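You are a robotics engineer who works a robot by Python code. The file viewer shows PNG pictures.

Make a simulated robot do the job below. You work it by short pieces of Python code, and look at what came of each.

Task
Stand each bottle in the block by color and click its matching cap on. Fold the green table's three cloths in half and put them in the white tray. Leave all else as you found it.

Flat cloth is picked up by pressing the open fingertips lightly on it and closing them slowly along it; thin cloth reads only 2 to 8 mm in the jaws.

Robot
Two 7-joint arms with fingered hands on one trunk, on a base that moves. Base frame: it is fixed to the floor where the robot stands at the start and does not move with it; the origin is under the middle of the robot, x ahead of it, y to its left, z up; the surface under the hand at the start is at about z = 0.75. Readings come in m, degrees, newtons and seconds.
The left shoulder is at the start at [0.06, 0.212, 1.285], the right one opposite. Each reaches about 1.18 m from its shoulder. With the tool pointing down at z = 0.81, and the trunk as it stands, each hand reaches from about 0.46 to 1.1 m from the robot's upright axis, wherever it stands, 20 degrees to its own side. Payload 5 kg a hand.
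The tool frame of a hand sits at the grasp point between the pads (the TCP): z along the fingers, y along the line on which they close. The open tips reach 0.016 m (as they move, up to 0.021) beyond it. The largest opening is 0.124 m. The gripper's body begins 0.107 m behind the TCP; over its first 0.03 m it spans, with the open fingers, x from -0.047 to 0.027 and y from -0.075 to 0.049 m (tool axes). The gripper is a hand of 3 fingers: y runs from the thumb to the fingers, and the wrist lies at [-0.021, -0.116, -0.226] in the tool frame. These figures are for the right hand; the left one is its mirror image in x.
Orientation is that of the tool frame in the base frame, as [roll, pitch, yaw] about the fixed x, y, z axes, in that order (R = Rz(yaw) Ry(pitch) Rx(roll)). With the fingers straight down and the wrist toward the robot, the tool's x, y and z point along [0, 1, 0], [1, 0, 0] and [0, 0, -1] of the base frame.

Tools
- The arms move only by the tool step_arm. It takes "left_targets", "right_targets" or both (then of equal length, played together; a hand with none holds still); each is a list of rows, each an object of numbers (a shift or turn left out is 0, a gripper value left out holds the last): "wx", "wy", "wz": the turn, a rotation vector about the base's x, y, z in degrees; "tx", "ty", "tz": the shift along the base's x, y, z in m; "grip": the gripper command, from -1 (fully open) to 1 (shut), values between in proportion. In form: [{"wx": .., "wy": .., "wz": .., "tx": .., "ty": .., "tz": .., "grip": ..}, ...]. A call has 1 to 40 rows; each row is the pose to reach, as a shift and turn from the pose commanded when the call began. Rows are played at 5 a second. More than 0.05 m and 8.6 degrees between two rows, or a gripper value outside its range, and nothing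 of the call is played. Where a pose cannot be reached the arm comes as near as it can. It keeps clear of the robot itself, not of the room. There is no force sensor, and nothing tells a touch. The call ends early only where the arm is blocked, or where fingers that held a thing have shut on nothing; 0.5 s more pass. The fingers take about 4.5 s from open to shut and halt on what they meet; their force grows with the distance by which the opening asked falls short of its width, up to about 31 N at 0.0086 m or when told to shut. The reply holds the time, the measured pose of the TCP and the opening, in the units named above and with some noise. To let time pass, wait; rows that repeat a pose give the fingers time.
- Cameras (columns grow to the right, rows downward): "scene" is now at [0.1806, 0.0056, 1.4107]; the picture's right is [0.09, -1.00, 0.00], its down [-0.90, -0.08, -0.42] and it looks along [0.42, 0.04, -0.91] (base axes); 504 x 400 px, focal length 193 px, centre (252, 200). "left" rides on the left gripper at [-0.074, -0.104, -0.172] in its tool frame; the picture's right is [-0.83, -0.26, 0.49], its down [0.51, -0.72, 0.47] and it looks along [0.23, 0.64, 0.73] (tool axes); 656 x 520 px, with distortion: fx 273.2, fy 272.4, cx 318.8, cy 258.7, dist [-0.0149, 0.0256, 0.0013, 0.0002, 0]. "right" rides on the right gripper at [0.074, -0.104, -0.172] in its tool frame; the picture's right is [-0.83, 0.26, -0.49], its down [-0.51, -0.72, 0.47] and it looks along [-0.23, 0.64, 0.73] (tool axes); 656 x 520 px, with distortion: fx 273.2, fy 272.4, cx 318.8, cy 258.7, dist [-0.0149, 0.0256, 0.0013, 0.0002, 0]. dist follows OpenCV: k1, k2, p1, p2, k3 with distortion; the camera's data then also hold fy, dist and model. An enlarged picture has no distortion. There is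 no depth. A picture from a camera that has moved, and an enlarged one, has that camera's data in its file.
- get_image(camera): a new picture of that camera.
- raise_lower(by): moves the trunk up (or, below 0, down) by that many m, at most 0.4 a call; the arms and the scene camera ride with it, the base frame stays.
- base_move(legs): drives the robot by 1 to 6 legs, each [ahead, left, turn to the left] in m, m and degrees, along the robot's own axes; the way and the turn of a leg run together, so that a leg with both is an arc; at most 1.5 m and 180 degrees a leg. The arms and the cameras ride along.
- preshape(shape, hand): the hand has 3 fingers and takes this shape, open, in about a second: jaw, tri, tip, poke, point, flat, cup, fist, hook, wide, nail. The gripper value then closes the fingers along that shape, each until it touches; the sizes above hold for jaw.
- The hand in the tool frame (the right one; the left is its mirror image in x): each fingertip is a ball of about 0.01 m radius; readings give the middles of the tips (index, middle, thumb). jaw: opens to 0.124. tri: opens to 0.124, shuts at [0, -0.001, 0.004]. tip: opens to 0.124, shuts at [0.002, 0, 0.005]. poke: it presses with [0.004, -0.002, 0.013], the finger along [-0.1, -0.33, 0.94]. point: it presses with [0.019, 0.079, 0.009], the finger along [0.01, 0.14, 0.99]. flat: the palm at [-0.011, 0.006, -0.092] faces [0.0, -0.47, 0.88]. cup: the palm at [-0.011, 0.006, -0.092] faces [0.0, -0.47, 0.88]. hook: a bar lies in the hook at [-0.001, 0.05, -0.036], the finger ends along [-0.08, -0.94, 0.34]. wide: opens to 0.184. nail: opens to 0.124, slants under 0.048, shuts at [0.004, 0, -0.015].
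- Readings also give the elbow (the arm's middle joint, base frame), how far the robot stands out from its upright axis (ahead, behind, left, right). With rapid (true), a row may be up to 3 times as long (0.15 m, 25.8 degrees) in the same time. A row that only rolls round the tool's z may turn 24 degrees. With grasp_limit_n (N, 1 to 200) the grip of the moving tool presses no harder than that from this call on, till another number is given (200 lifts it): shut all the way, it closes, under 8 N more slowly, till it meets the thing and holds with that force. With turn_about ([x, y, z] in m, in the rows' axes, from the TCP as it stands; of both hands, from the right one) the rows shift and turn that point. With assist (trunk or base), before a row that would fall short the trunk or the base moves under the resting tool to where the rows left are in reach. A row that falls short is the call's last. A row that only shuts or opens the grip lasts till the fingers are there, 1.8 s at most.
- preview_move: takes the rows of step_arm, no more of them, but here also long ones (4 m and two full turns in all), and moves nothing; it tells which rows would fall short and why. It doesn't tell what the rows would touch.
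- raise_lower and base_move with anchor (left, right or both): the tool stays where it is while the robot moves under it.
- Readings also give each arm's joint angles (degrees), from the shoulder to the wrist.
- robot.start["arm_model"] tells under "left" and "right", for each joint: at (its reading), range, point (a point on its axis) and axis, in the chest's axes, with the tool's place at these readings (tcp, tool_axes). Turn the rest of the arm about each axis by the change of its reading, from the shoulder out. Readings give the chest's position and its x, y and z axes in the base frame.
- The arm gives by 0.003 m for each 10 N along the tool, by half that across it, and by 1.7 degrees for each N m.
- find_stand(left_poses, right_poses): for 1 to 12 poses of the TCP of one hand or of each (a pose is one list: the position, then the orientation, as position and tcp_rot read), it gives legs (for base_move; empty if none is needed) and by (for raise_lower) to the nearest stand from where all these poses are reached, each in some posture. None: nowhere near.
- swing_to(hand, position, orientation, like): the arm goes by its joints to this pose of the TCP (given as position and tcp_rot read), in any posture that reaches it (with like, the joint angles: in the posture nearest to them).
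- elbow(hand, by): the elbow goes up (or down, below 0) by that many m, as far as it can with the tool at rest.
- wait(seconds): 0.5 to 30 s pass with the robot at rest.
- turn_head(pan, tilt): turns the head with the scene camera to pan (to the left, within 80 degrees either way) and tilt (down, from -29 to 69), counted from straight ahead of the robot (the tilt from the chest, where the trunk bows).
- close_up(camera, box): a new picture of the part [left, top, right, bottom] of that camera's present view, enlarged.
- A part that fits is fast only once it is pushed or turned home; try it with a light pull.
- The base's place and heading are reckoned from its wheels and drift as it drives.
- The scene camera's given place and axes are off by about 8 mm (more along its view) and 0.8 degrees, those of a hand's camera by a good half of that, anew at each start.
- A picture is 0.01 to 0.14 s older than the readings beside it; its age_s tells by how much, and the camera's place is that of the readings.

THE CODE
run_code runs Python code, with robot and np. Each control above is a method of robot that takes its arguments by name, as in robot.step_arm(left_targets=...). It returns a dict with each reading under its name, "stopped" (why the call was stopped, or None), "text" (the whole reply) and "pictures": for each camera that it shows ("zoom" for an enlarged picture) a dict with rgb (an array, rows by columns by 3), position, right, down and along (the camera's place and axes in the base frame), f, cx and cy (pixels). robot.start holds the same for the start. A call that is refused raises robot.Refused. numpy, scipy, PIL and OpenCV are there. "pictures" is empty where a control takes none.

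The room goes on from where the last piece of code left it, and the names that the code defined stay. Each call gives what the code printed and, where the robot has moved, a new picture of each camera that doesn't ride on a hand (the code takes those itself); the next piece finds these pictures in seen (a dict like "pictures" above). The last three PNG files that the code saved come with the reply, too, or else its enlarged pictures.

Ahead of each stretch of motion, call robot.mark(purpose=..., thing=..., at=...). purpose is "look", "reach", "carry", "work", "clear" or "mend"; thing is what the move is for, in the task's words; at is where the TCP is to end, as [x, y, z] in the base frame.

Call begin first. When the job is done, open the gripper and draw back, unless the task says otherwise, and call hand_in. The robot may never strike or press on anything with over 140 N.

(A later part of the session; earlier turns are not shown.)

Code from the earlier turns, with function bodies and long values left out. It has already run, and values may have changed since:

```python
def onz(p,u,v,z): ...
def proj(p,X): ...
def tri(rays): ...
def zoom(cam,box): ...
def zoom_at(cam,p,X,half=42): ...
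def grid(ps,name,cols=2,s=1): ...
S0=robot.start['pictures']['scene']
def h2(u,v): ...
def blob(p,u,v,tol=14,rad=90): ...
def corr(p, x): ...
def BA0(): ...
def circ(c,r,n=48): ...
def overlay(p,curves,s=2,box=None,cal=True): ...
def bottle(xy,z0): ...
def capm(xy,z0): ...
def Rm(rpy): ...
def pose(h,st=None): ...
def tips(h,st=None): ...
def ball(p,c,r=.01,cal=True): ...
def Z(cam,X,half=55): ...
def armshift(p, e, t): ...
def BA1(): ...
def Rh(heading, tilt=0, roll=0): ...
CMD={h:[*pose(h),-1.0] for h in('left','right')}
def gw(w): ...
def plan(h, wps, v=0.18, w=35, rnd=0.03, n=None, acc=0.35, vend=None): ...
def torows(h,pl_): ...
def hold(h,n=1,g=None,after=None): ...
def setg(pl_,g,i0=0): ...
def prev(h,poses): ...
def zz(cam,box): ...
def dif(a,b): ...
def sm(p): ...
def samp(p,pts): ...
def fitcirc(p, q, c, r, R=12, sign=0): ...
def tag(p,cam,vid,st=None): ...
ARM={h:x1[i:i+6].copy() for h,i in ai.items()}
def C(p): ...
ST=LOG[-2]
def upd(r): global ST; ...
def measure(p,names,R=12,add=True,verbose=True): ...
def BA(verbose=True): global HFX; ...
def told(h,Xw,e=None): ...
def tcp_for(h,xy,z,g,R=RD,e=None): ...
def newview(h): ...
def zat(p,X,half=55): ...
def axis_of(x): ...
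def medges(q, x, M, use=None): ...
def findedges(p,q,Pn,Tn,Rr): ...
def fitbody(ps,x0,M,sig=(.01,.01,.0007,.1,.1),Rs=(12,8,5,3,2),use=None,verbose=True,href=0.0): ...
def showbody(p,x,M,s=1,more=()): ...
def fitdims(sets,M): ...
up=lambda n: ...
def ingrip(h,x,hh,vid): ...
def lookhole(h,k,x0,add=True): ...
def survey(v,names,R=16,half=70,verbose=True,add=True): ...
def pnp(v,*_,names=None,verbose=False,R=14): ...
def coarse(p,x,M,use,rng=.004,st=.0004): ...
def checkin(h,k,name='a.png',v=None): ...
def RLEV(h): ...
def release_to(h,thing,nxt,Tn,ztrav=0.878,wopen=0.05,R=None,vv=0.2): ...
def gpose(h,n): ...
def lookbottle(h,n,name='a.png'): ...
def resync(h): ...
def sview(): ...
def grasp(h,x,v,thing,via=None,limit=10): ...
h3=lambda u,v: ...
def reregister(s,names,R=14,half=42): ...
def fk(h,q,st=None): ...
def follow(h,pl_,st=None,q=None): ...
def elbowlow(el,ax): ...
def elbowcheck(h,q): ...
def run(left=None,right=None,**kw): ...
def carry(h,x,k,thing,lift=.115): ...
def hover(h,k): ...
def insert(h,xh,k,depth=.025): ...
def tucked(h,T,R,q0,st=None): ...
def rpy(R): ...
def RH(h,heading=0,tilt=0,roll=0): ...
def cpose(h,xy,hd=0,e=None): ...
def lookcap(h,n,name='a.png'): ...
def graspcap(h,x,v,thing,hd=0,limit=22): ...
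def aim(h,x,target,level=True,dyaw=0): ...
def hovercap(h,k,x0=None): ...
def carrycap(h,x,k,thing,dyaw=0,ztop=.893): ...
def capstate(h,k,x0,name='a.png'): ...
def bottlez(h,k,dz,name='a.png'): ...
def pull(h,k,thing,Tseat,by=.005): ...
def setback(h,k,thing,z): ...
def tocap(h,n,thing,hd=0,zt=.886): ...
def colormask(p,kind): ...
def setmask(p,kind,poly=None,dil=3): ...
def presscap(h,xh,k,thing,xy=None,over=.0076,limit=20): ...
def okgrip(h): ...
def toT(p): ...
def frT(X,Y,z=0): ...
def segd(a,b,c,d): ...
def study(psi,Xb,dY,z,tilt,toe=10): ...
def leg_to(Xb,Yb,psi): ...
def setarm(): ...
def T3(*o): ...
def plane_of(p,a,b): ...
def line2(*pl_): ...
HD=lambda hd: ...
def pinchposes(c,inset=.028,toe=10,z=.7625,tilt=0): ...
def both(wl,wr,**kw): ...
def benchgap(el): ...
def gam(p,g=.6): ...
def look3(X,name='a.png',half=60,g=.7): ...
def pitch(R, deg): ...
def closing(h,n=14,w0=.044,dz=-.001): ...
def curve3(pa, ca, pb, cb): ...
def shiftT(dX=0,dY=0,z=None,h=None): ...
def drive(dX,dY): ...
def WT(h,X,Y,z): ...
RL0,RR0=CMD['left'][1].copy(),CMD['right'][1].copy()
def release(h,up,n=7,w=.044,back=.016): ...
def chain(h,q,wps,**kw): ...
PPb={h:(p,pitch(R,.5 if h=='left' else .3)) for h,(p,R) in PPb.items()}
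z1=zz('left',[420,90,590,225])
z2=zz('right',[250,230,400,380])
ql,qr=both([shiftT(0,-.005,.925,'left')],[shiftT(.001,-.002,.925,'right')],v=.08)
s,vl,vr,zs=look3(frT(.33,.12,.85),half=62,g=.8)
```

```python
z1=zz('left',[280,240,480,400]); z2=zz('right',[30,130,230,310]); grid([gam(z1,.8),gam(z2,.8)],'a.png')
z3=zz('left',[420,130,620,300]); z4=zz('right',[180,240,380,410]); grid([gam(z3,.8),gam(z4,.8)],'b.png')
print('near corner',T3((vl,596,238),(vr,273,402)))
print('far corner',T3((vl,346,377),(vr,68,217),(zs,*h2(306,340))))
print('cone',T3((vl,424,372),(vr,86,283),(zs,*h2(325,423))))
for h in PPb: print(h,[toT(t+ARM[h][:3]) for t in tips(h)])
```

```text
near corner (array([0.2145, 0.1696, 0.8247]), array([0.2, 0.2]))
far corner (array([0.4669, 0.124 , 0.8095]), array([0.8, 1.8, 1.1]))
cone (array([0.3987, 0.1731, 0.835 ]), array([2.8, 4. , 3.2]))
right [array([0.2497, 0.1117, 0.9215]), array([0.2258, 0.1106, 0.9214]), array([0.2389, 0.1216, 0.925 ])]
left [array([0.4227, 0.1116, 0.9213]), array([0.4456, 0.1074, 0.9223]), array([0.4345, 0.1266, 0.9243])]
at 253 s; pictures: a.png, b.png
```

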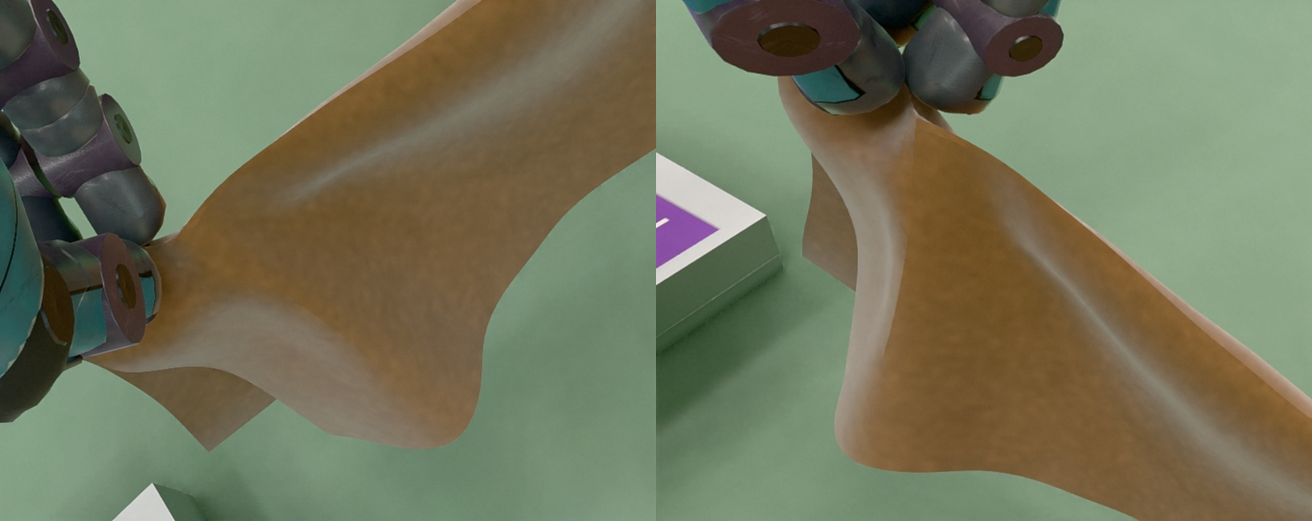

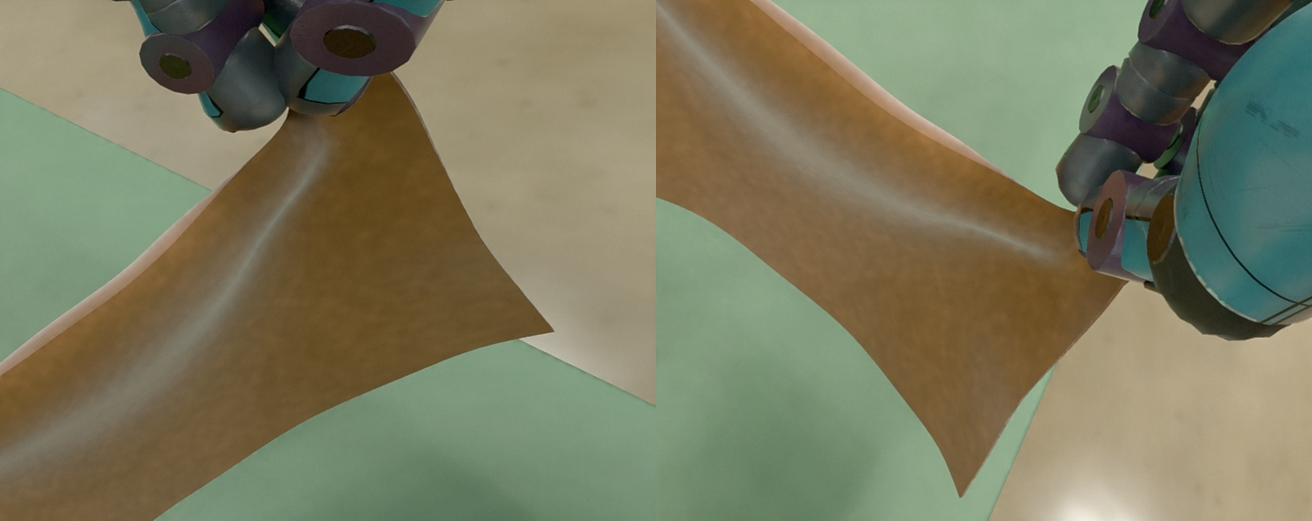

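```python
for z in (.81,.82,.83): print(toT(onz(C(z1),330,435,z)))
RLb,RRb=CMD['left'][1].copy(),CMD['right'][1].copy()
def laypath(dY,Yend=-.455,Xl=.462,Xr=.267,zend=.79):
    wl=[(WT('left',(Xl+.445)/2,-.305+dY,.853),RLb),(WT('left',Xl,-.365+dY,.85),pitch(RLb,2)),(WT('left',Xl,Yend+.035+dY,.818),pitch(RLb,6)),(WT('left',Xl,Yend+dY,zend),pitch(RLb,10))]
    wr=[(WT('right',(Xr+.25)/2,-.305+dY,.853),RRb),(WT('right',Xr,-.365+dY,.85),pitch(RRb,2)),(WT('right',Xr,Yend+.035+dY,.818),pitch(RRb,6)),(WT('right',Xr,Yend+dY,zend),pitch(RRb,10))]
    return wl,wr
for dY in(.38,.40):
    wl,wr=laypath(dY); ql,qr=both(wl,wr,v=.08)
    print(dY,len(ql),robot.preview_move(left_targets=torows('left',ql),right_targets=torows('right',qr))['text'][:200])
    for h,q in(('left',ql),('right',qr)):
        g,lo,o=elbowcheck(h,q); print(h,g,lo,toT(o[1])-[0,dY,0],o[0])
```

```text
[0.4302 0.1451 0.81  ]
[0.4285 0.1484 0.82  ]
[0.4267 0.1517 0.83  ]
0.38 17 every row is in reach
left fingertips at the last pose, as now bent (base frame): [[0.398, -0.225, 0.786], [0.418, -0.237, 0.787], [0.414, -0.214, 0.786]]
right fingertips at the last pose, as now ben
left 1.0568007165751483 0.9172609718136452 [0.3227 0.0858 1.0441] [ 79.2567   3.976  -34.7026  36.1348  65.0048 -51.3022 -50.2697]
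right 0.9285508484826726 0.8060799141972422 [-0.1612 -0.1231  0.8899] [ 52.7814  10.1629 -26.5133  85.5265 -17.0633 -81.9066  55.9959]
0.4 17 every row is in reach
left fingertips at the last pose, as now bent (base frame): [[0.404, -0.207, 0.786], [0.424, -0.218, 0.787], [0.421, -0.195, 0.786]]
right fingertips at the last pose, as now ben
left 1.0837733354238357 0.9128930099014673 [0.3323 0.0928 1.0232] [ 76.2328   6.9776 -35.2703  43.4367  63.938  -52.6583 -46.7099]
right 0.9384509694347289 0.8029618560407096 [-0.165  -0.1351  0.8839] [ 51.5554   9.9559 -27.4199  87.8444 -17.8196 -83.5287  56.7093]
at 253 s; pictures: scene
```

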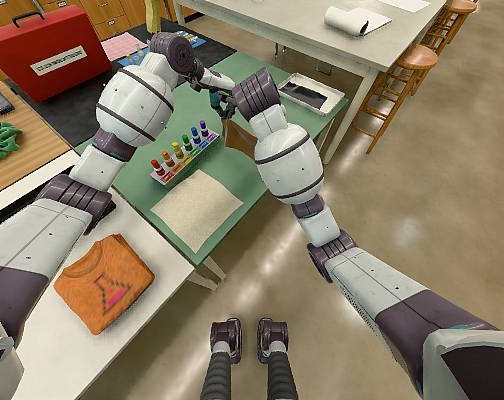

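```python
robot.mark(purpose='carry',thing='brown cloth to the white tray',at=[float(a) for a in WT('right',.267,-.455,.79)])
drive(0,-.395)
s,vl,vr,zs=look3(frT(.36,-.36,.80),half=62,g=.8)
```

```text
base [-0.1536  0.2965] -50.199999999999996 None [] t 255.9 w 0.0065 0.0
left [ 0.4354 -0.269   0.9264] [0.4119 0.2527 1.0008]
right [ 0.2417 -0.2695  0.9262] [-0.131  -0.0899  0.8751]
at 257 s; pictures: scene, a.png, b.png
```

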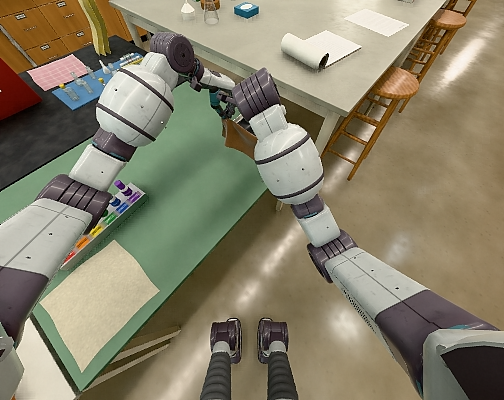

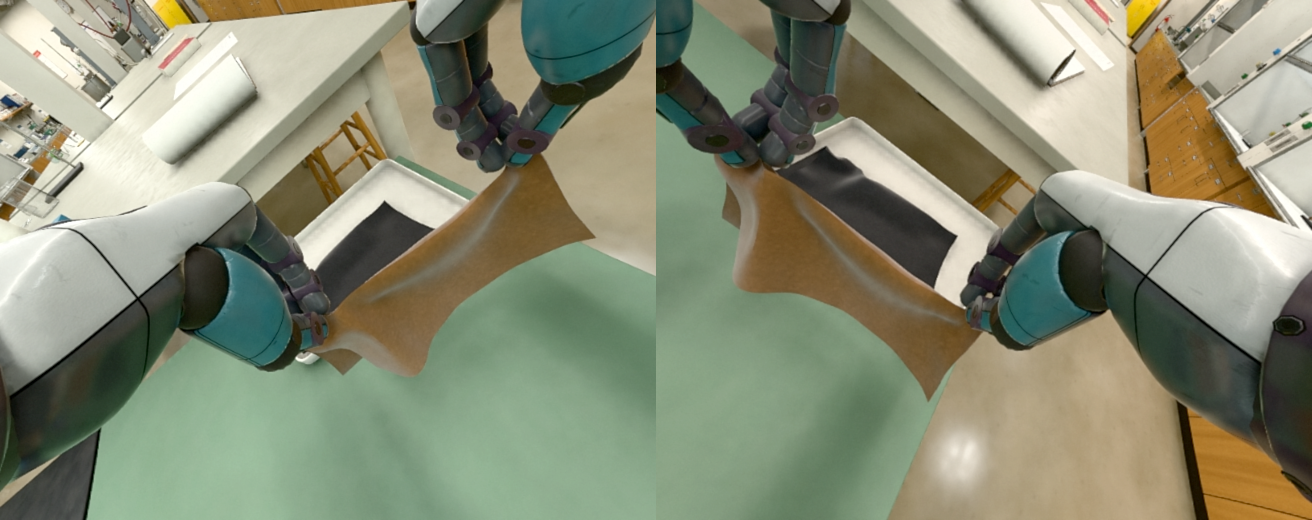

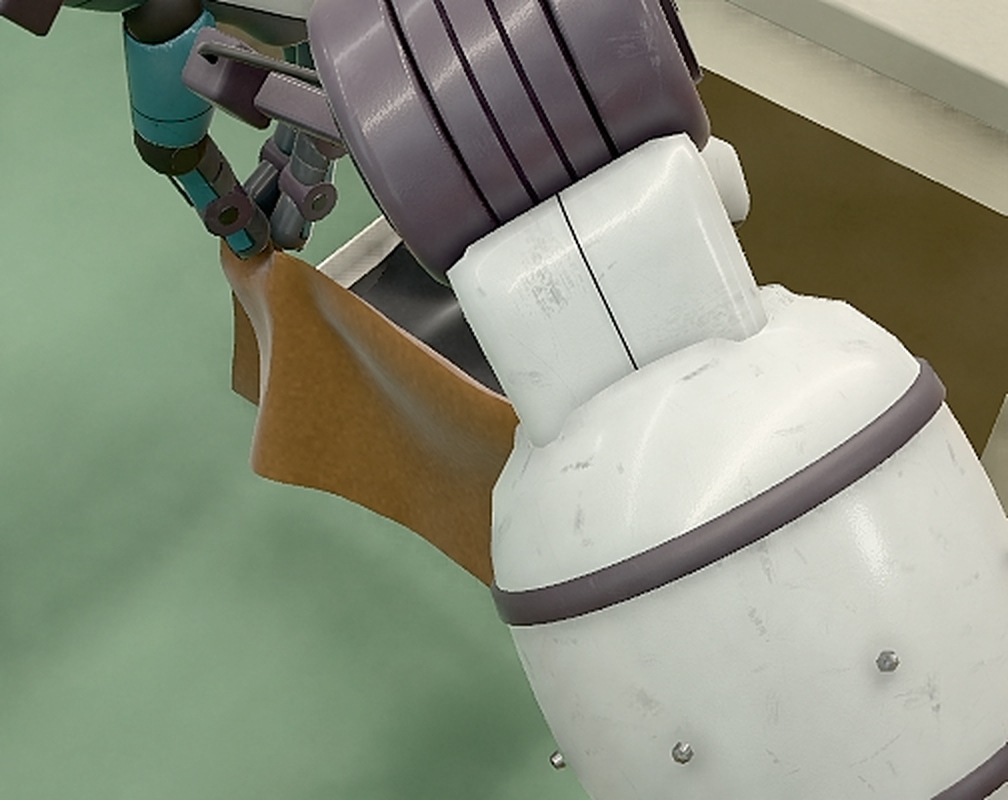

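```python
print('black fold near',T3((vl,385,201),(vr,301,235)),'tray nr',toT(onz(C(vl),387,159,.776)),'tray fr',toT(onz(C(vr),197,117,.776)))
RLb,RRb=CMD['left'][1].copy(),CMD['right'][1].copy()
wl=[WT('left',.455,-.270,.864),WT('left',.464,-.31,.855),(WT('left',.464,-.368,.853),pitch(RLb,2))]
wr=[WT('right',.2605,-.270,.864),WT('right',.2695,-.31,.855),(WT('right',.2695,-.368,.853),pitch(RRb,2))]
ql,qr=both(wl,wr,v=.08,rnd=.02)
robot.mark(purpose='carry',thing='brown cloth into the white tray',at=[float(a) for a in WT('right',.267,-.455,.79)])
r=run(left=ql,right=qr)
s,vl,vr,zs=look3(frT(.36,-.38,.79),half=58,g=.8)
```

```text
black fold near (array([ 0.2776, -0.4607,  0.775 ]), array([0.6, 0.6])) tray nr [ 0.2154 -0.5336  0.776 ] tray fr [ 0.5272 -0.5323  0.776 ]
  elbow left gap 0.760 low 0.909 [0.4122 0.0356 1.0128]
  elbow right gap 0.551 low 0.801 [-0.1688 -0.0587  0.8844]
left t 260.4 rows 12 at [ 0.3158 -0.4999  0.8506] err mm [-0.7 -1.4 -0. ] deg [-0.1 -0.1 -0.2] w 0.0065
right t 260.4 rows 12 at [ 0.1343 -0.4383  0.8546] err mm [-0.9 -1.5 -0.6] deg [0.2 0.1 0. ] w 0.0
at 261 s; pictures: scene, a.png, b.png
```

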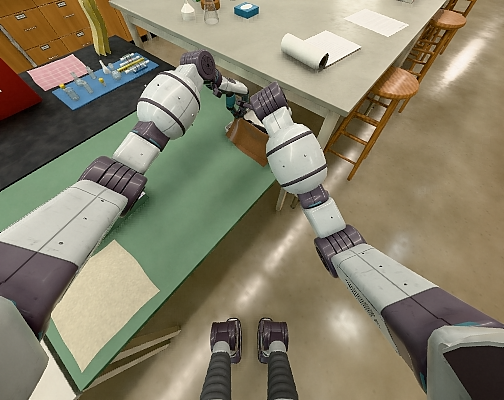

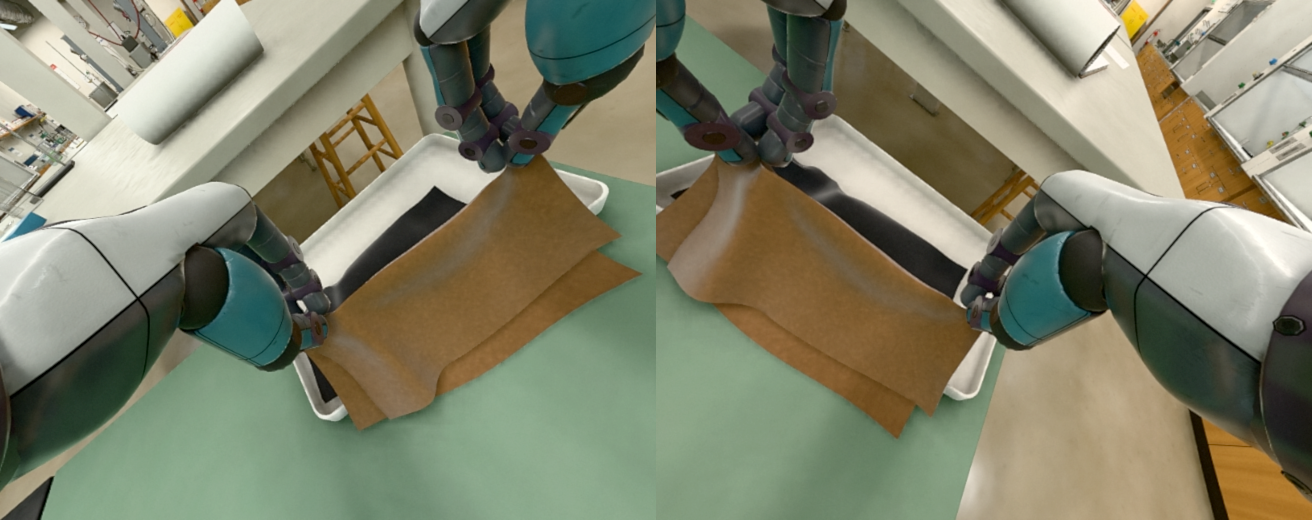

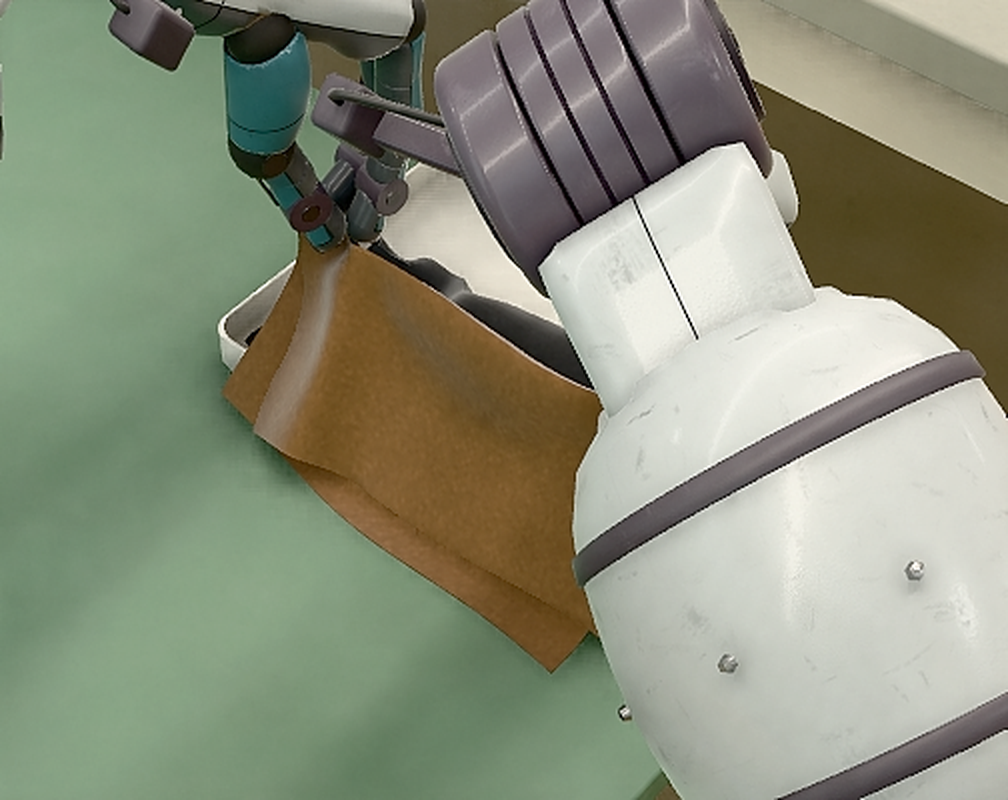

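```python
print('top near',T3((vl,621,234),(vr,275,416)))
print('bot near',T3((vl,642,273),(vr,241,438),(zs,*h2(553,672))))
print('top far',T3((vl,388,419),(vr,11,263),(zs,*h2(253,432))))
print('bot far',T3((vl,358,431),(zs,*h2(222,393))))
print('tray', toT(onz(C(vl),318,417,.776)), toT(onz(C(vr),316,396,.776)))
z1=zz('left',[290,290,490,450]); z2=zz('right',[0,130,220,340]); grid([gam(z1,.8),gam(z2,.8)],'a.png')
```

```text
top near (array([ 0.2409, -0.3109,  0.7629]), array([0.4, 0.4]))
bot near (array([ 0.2546, -0.2869,  0.7473]), array([0.9, 0.9, 0.4]))
top far (array([ 0.4794, -0.3118,  0.7462]), array([1.3, 2. , 1.1]))
bot far (array([ 0.5068, -0.3178,  0.7511]), array([0.4, 0.4]))
tray [ 0.5255 -0.3402  0.776 ] [ 0.2166 -0.3391  0.776 ]
at 261 s; pictures: a.png
```

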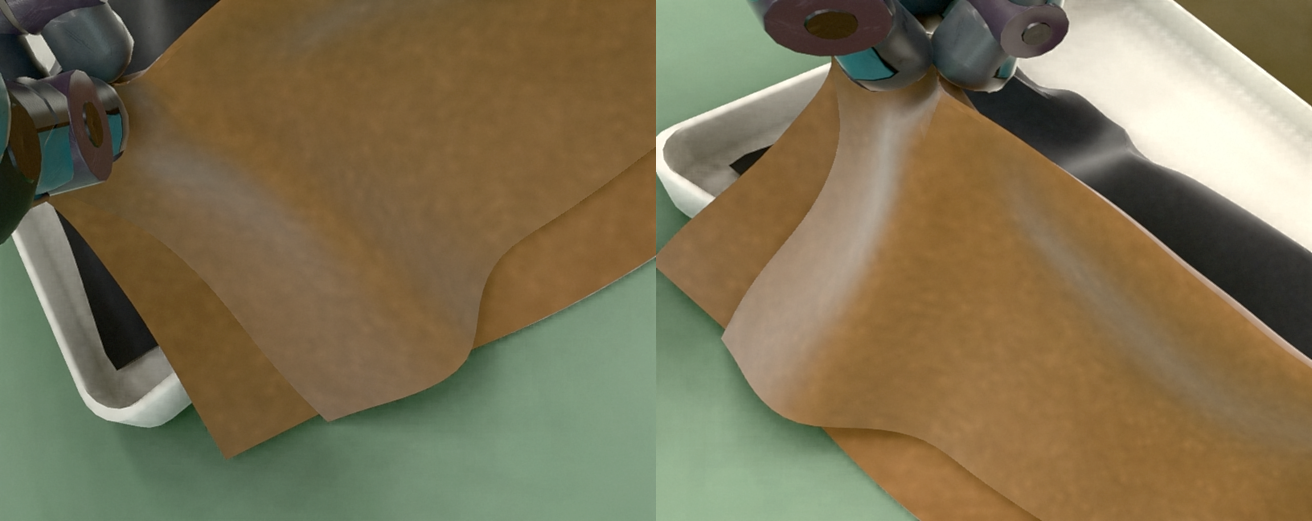

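```python
wl=[(WT('left',.465,-.415,.83),pitch(RLb,5)),(WT('left',.466,-.447,.808),pitch(RLb,8)),(WT('left',.466,-.463,.792),pitch(RLb,10))]
wr=[(WT('right',.271,-.420,.83),pitch(RRb,5)),(WT('right',.272,-.456,.808),pitch(RRb,8)),(WT('right',.272,-.474,.792),pitch(RRb,10))]
ql,qr=both(wl,wr,v=.06)
robot.mark(purpose='carry',thing='brown cloth into the white tray',at=[float(a) for a in qr[-1][0]])
r=run(left=ql,right=qr)
s,vl,vr,zs=look3(frT(.37,-.43,.77),half=52,g=.8)
```

```text
elbow left gap 0.670 low 0.935 [ 0.3338 -0.0325  1.0424]
  elbow right gap 0.532 low 0.818 [-0.1898 -0.0778  0.8939]
left t 263.3 rows 11 at [ 0.2863 -0.5902  0.7886] err mm [-1.  -1.3 -1. ] deg [-0.  0.  0.] w 0.0065
right t 263.3 rows 11 at [ 0.1027 -0.5391  0.7939] err mm [-0.2 -1.3 -0.3] deg [ 0.1 -0.2 -0.1] w 0.0
at 263 s; pictures: scene, a.png, b.png
```

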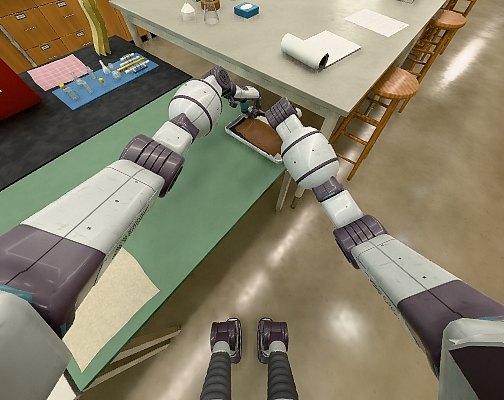

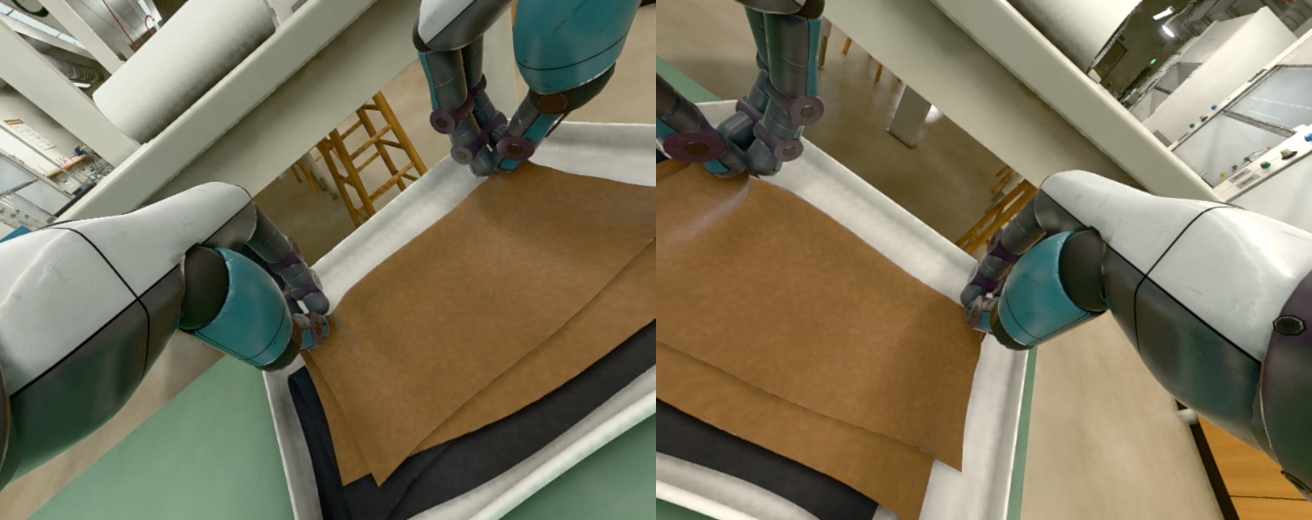

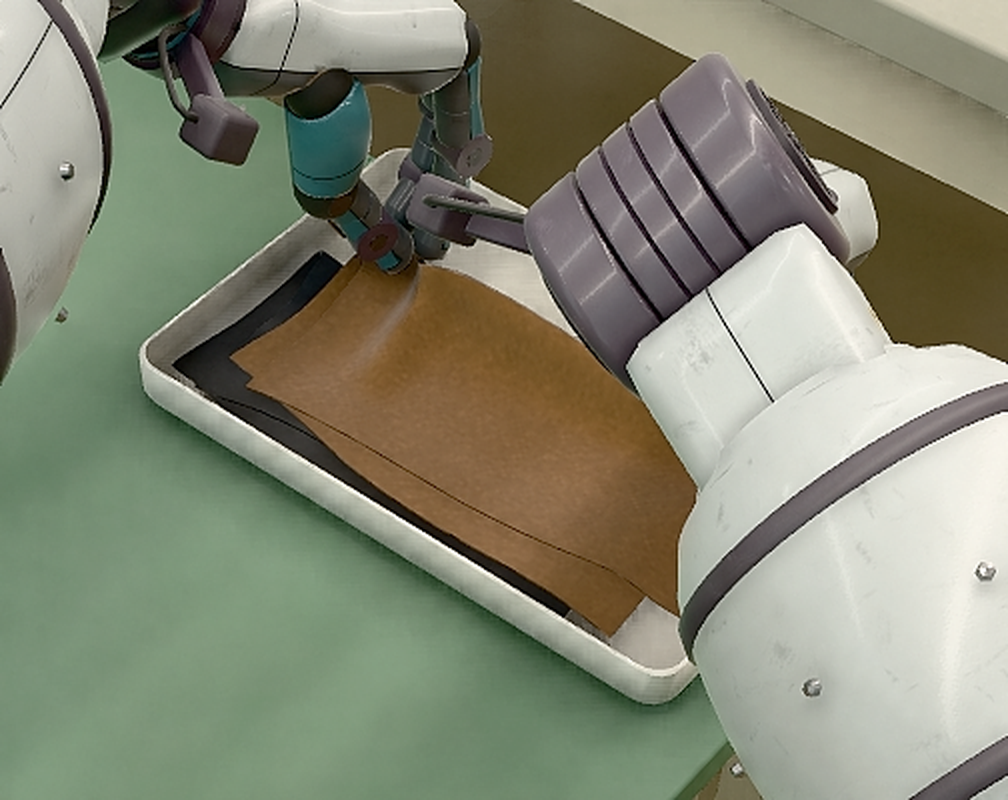

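```python
print('top near',toT(onz(C(vr),306,472,.756)))
print('bot near',toT(onz(C(zs),*h2(611,638),.757)))
print('top far',T3((zs,*h2(246,386)),(vl,379,486)))
print('bot far',T3((zs,*h2(230,357)),(vl,343,487)))
print('black far',toT(onz(C(zs),*h2(174,365),.754)),'tray',toT(onz(C(zs),*h2(143,357),.776)),toT(onz(C(zs),*h2(655,674),.776)))
print('side edge cross',T3((zs,*h2(643,596)),(vr,278,458)))
```

```text
top near [ 0.235 -0.387  0.756]
bot near [ 0.2494 -0.3529  0.757 ]
top far (array([ 0.4835, -0.3677,  0.755 ]), array([0.6, 0.6]))
bot far (array([ 0.5043, -0.3782,  0.7541]), array([0.2, 0.2]))
black far [ 0.522  -0.3559  0.754 ] tray [ 0.5185 -0.3334  0.776 ] [ 0.2145 -0.3344  0.776 ]
side edge cross (array([ 0.2546, -0.3864,  0.7528]), array([0.6, 0.6]))
at 263 s; pictures: none, as the robot has not moved
```

```python
Rt=pitch(RH('right',HD(-82),0),11)
def thumbat(h,X,Y,z,R,w): return WT(h,X,Y,z)-R@np.array([0,-(w/2+.0102),.003])
p0,R0,_=CMD['right']
W=.08
pH=thumbat('right',.246,-.400,.79,Rt,W)
qr=[[p0+[0,0,-.003],R0,gw(.012)],[p0+frT(0,-.003,-.005),R0,gw(.02)],[p0+frT(0,-.005,-.003),R0,gw(.03)]]
qr=chain('right',qr,[p0+frT(-.002,.002,.012),(pH,Rt)],n=11)
for i in range(3,len(qr)): qr[i][2]=gw(min(W,.03+(i-2)*.0055))
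print(toT(pH+ARM['right'][:3]))
robot.mark(purpose='reach',thing='brown cloth: near corner of its top half',at=[float(a) for a in pH])
r=run(right=qr)
print([toT(t+ARM['right'][:3]) for t in tips('right')])
s,vl,vr,zs=look3(frT(.37,-.43,.77),half=52,g=.8)
```

```text
[ 0.2528 -0.4482  0.8025]
  elbow right gap 0.515 low 0.821 [-0.2307 -0.0779  0.8926]
right t 266.7 rows 14 at [ 0.0921 -0.5087  0.8038] err mm [-1.1 -1.6 -1. ] deg [ 0.3 -0.2 -0. ] w 0.0765
[array([ 0.2688, -0.4973,  0.8058]), array([ 0.2432, -0.4997,  0.8049]), array([ 0.2454, -0.4018,  0.7875])]
at 267 s; pictures: scene, a.png, b.png
```

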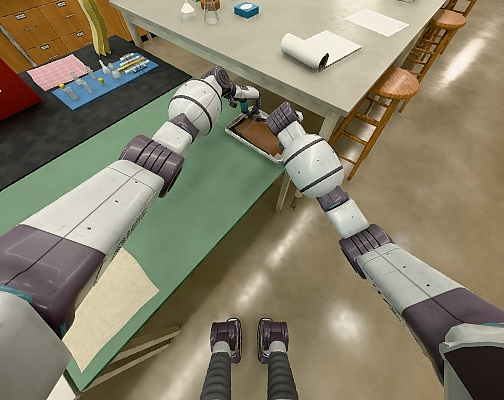

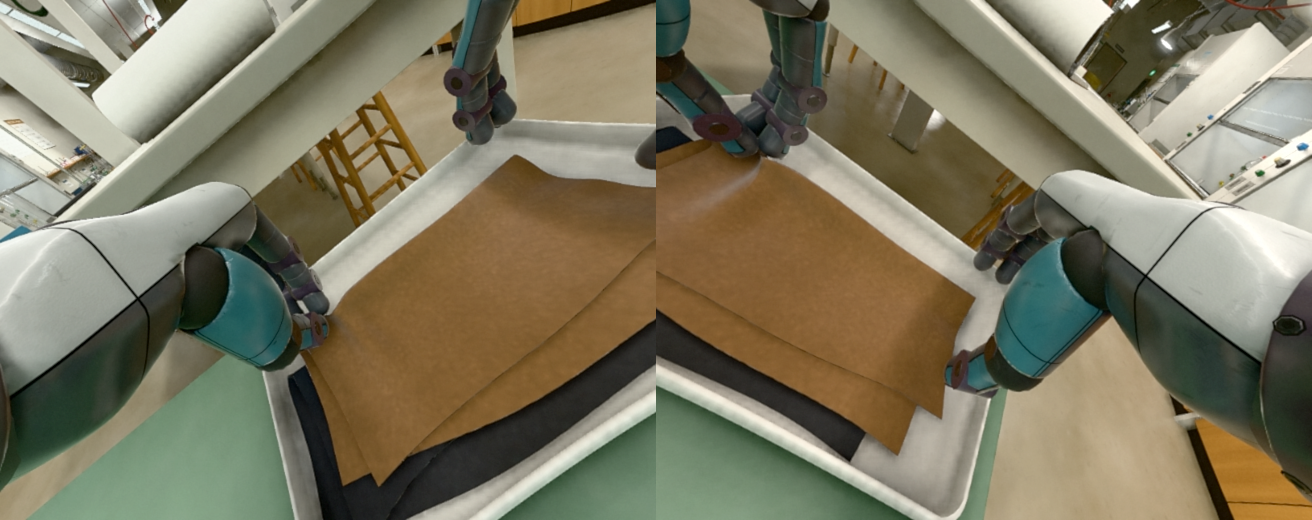

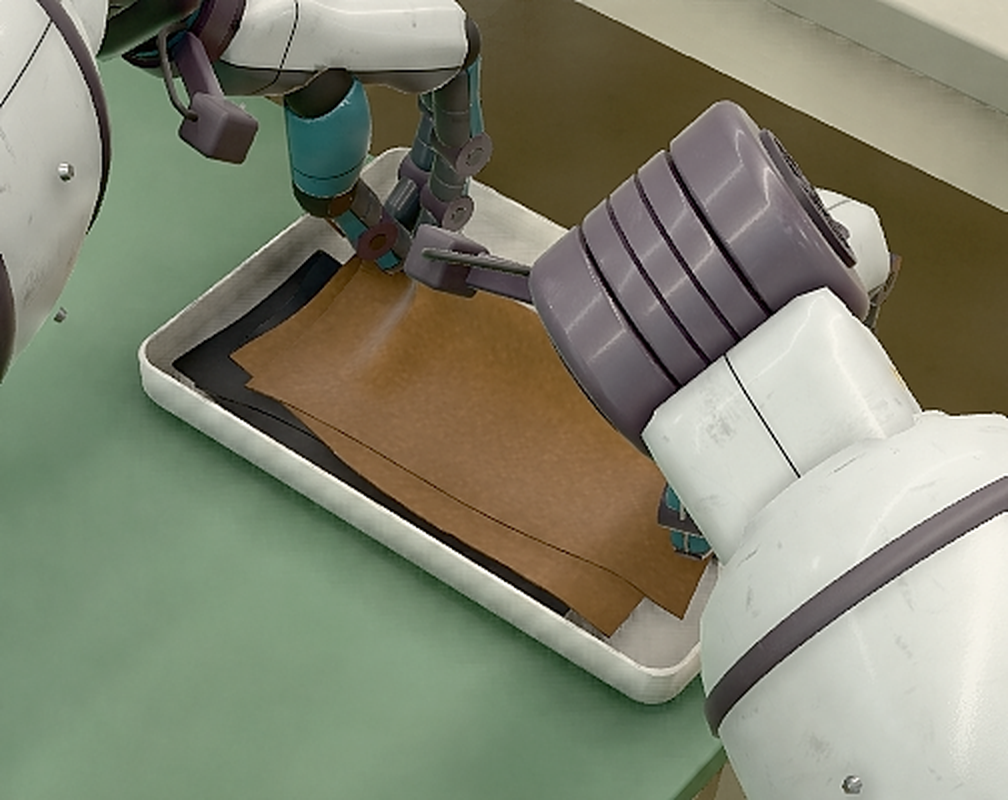

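```python
print('top near',T3((zs,*h2(684,619)),(vr,286,420)))
print('bot near',T3((zs,*h2(610,637)),(vr,242,456)))
print('cross',T3((zs,*h2(642,596)),(vr,261,405)))
print('fold near',T3((vl,516,154),(vr,319,299)))
print('side edge',toT(onz(C(vr),290,370,.755)),toT(onz(C(zs),*h2(702,563),.755)))
print('near wall rim',toT(onz(C(vr),330,405,.776)),toT(onz(C(vr),315,490,.776)))
```

```text
top near (array([ 0.2325, -0.3875,  0.7516]), array([0., 0.]))
bot near (array([ 0.2517, -0.3562,  0.7527]), array([0., 0.]))
cross (array([ 0.2547, -0.3858,  0.7531]), array([0.7, 0.7]))
fold near (array([ 0.2512, -0.4861,  0.7718]), array([0.1, 0.1]))
side edge [ 0.2452 -0.4193  0.755 ] [ 0.2445 -0.4178  0.755 ]
near wall rim [ 0.2145 -0.4015  0.776 ] [ 0.2105 -0.3542  0.776 ]
at 267 s; pictures: none, as the robot has not moved
```

```python
t_now=toT(tips('right')[2]+ARM['right'][:3]); off=CMD['right'][0]-WT('right',*t_now)   # commanded TCP relative to the real thumb
def TH_(X,Y,z): return WT('right',X,Y,z)+off
qr=plan('right',[TH_(.246,-.395,.772),TH_(.246,-.395,.7625)],v=.05,rnd=.004)
qr=chain('right',qr,[TH_(.252,-.366,.7628)],v=.03)
robot.mark(purpose='work',thing='brown cloth: draw the top corner onto the bottom one',at=[float(a) for a in qr[-1][0]])
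r=run(right=qr)
print([toT(t+ARM['right'][:3]) for t in tips('right')])
s,vl,vr,zs=look3(frT(.37,-.43,.77),half=52,g=.8)
```

```text
elbow right gap 0.541 low 0.808 [-0.2264 -0.0593  0.8793]
right t 268.9 rows 9 at [ 0.1102 -0.4775  0.7823] err mm [-1.  -2.1  2.2] deg [ 0.6 -0.3 -0.1] w 0.0806
[array([ 0.2756, -0.462 ,  0.7841]), array([ 0.2503, -0.4654,  0.7836]), array([ 0.2524, -0.3664,  0.7662])]
at 269 s; pictures: scene, a.png, b.png
```

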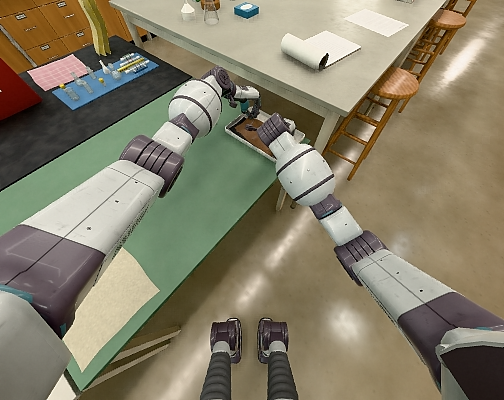

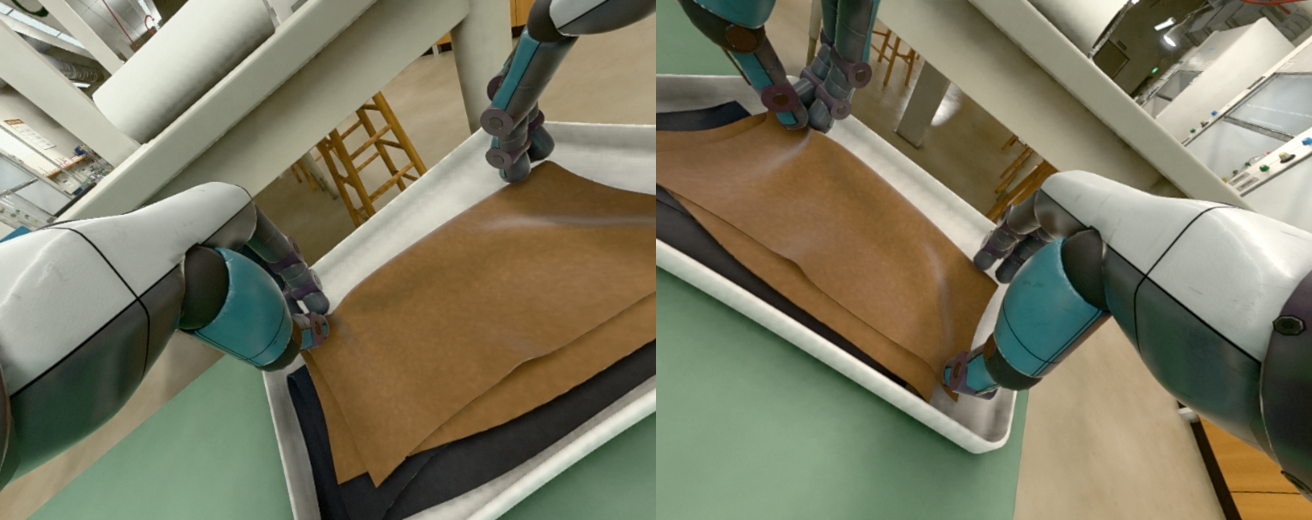

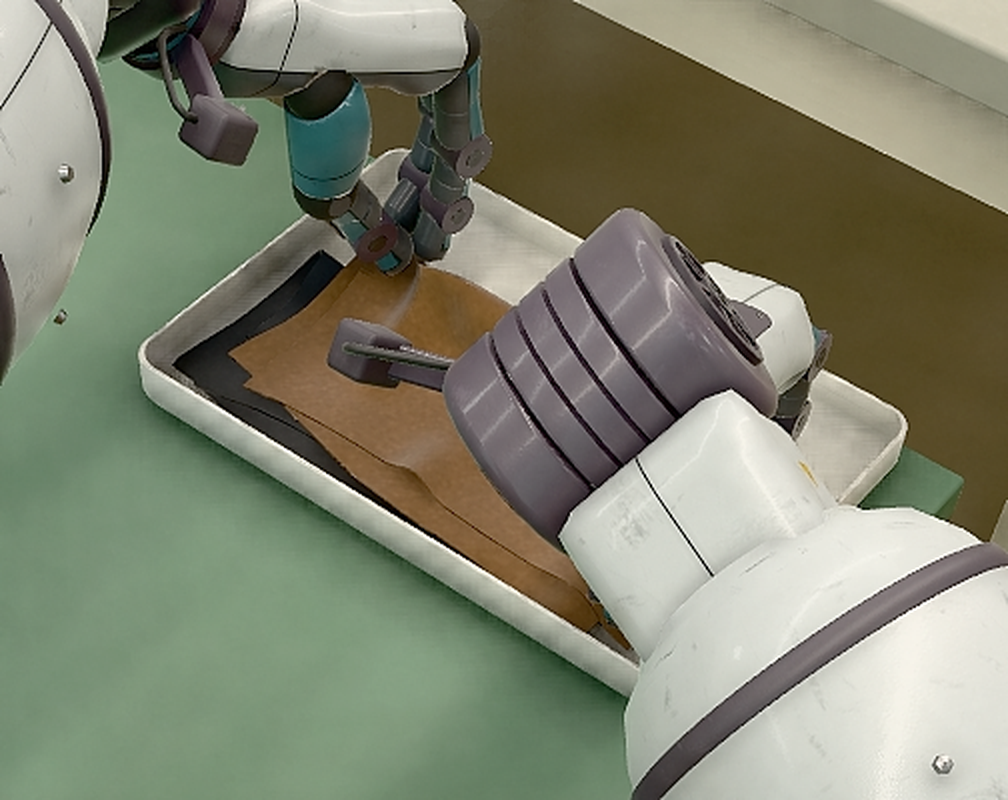

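```python
print('top near',toT(onz(C(vr),300,402,.754)),'bot near',toT(onz(C(vr),272,402,.754)))
p0,R0,_=CMD['left']
ql=[[p0+[0,0,-.003],R0,gw(.014)],[p0+frT(0,-.003,-.005),R0,gw(.022)],[p0+frT(0,-.006,-.004),R0,gw(.03)],[p0+frT(0,-.007,.0),R0,gw(.036)]]
ql=chain('left',ql,[p0+frT(0,.0,.035),(WT('left',.437,-.385,.885),RL0)],v=.12,n=9); setg(ql,gw(.044),4)
p1=CMD['right'][0]
qr=plan('right',[p1+[0,0,.045],(WT('right',.242,-.385,.885),RR0)],n=13,v=.1); setg(qr,gw(.044),3)
robot.mark(purpose='clear',thing='brown cloth',at=[float(a) for a in qr[-1][0]])
r=run(left=ql,right=qr)
s,vl,vr,zs=look3(frT(.37,-.43,.77),half=52,g=.8)
```

```text
top near [ 0.2432 -0.3564  0.754 ] bot near [ 0.2612 -0.3466  0.754 ]
  elbow left gap 0.659 low 0.944 [0.4019 0.0203 1.0218]
  elbow right gap 0.521 low 0.810 [-0.2162 -0.0913  0.9026]
left t 272.0 rows 13 at [ 0.2839 -0.507   0.8818] err mm [-1.6 -1.3 -0.8] deg [-0.1 -0.   0. ] w 0.0422
right t 272.0 rows 13 at [ 0.1028 -0.4449  0.886 ] err mm [-0.9 -1.1 -1.2] deg [ 0.1 -0.1  0. ] w 0.0432
at 272 s; pictures: scene, a.png, b.png
```

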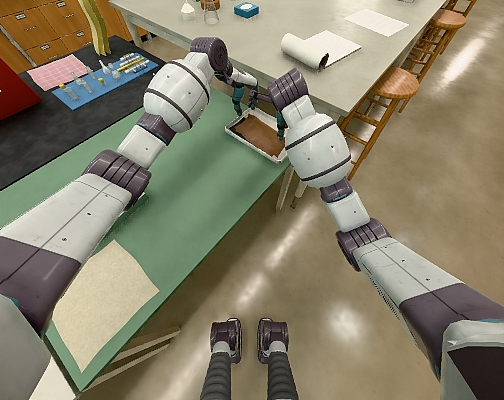

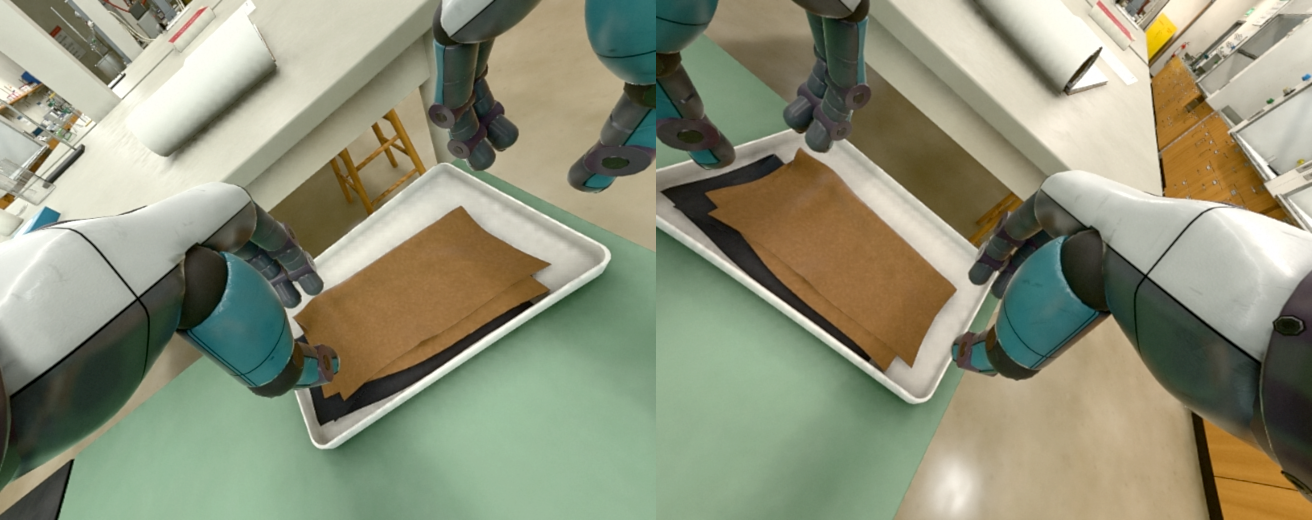

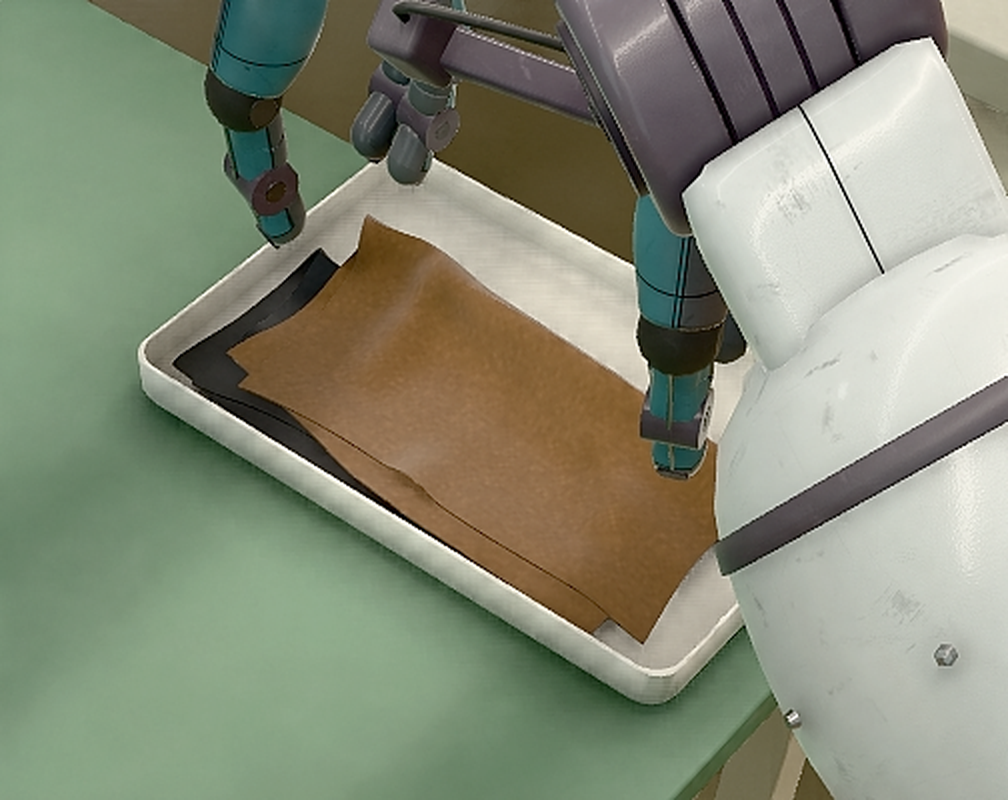

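```python
print('top near',T3((zs,*h2(642,644)),(vr,255,368),(vl,551,263)))
print('bot near',T3((vr,229,373),(vl,550,290)))
print('top far',T3((zs,*h2(238,386)),(vl,345,401)),'bot far',T3((zs,*h2(227,352)),(vl,324,399)))
print('fold',T3((vl,461,206),(vr,300,288)),T3((zs,*h2(368,214)),(vr,144,148)))
pics={}
def walk(n,v,d=0):
    if isinstance(v,dict):
        if 'rgb' in v and 'along' in v: pics.setdefault(id(v['rgb']),(n,v))
        elif d<3:
            for k,x in list(v.items()): walk(n+'.'+str(k),x,d+1)
    elif isinstance(v,(list,tuple)) and d<3 and len(v)<300:
        for i,x in enumerate(v): walk(n+'[%d]'%i,x,d+1)
for k,v in list(globals().items()):
    if k not in('pics','__builtins__'): walk(k,v)
walk('start',robot.start)
for n,p in pics.values():
    out=[]
    for X in(frT(-.15,1.0,0),frT(-.15,1.25,0),frT(-.15,1.2,.5),frT(.05,1.2,.3)):
        d=X-np.array(p['position']); z=d@np.array(p['along'])
        if z>0:
            u=p['cx']+p['f']*(d@np.array(p['right']))/z; v=p['cy']+p['f']*(d@np.array(p['down']))/z
            if 0<u<p['rgb'].shape[1] and 0<v<p['rgb'].shape[0]: out.append((int(u),int(v)))
    if out: print(n,out)
```

```text
top near (array([ 0.2385, -0.3639,  0.7519]), array([0.9, 0.9, 1.6]))
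bot near (array([ 0.2588, -0.3452,  0.7521]), array([1., 1.]))
top far (array([ 0.4855, -0.3644,  0.7557]), array([0.5, 0.5])) bot far (array([ 0.5075, -0.3795,  0.7541]), array([0., 0.]))
fold (array([ 0.2515, -0.4624,  0.778 ]), array([0.4, 0.4])) (array([ 0.492 , -0.4703,  0.7883]), array([0.4, 0.4]))
S0 [(107, 275), (80, 259), (1, 249), (71, 224)]
at 272 s; pictures: none, as the robot has not moved
```

```python
import cv2
from PIL import Image
p=S0; im=cv2.resize(np.ascontiguousarray(p['rgb']),None,fx=2.5,fy=2.5,interpolation=cv2.INTER_CUBIC)
def pj(p,X):
    d=X-np.array(p['position']); z=d@np.array(p['along']); return (int(2.5*(p['cx']+p['f']*(d@np.array(p['right']))/z)),int(2.5*(p['cy']+p['f']*(d@np.array(p['down']))/z)))
for Yb,col in((.69,(0,160,0)),(.98,(255,0,0))):
    pts=[pj(p,frT(-.155+.3*np.cos(a),Yb+.3*np.sin(a),0)) for a in np.linspace(0,2*np.pi,40)]
    cv2.polylines(im,[np.array(pts,np.int32)],True,col,1)
Image.fromarray(im).save('a.png'); print(p['position'],p['along'])
```

```text
[0.1806 0.0056 1.4107] [ 0.4204  0.0363 -0.9066]
at 272 s; pictures: a.png
```

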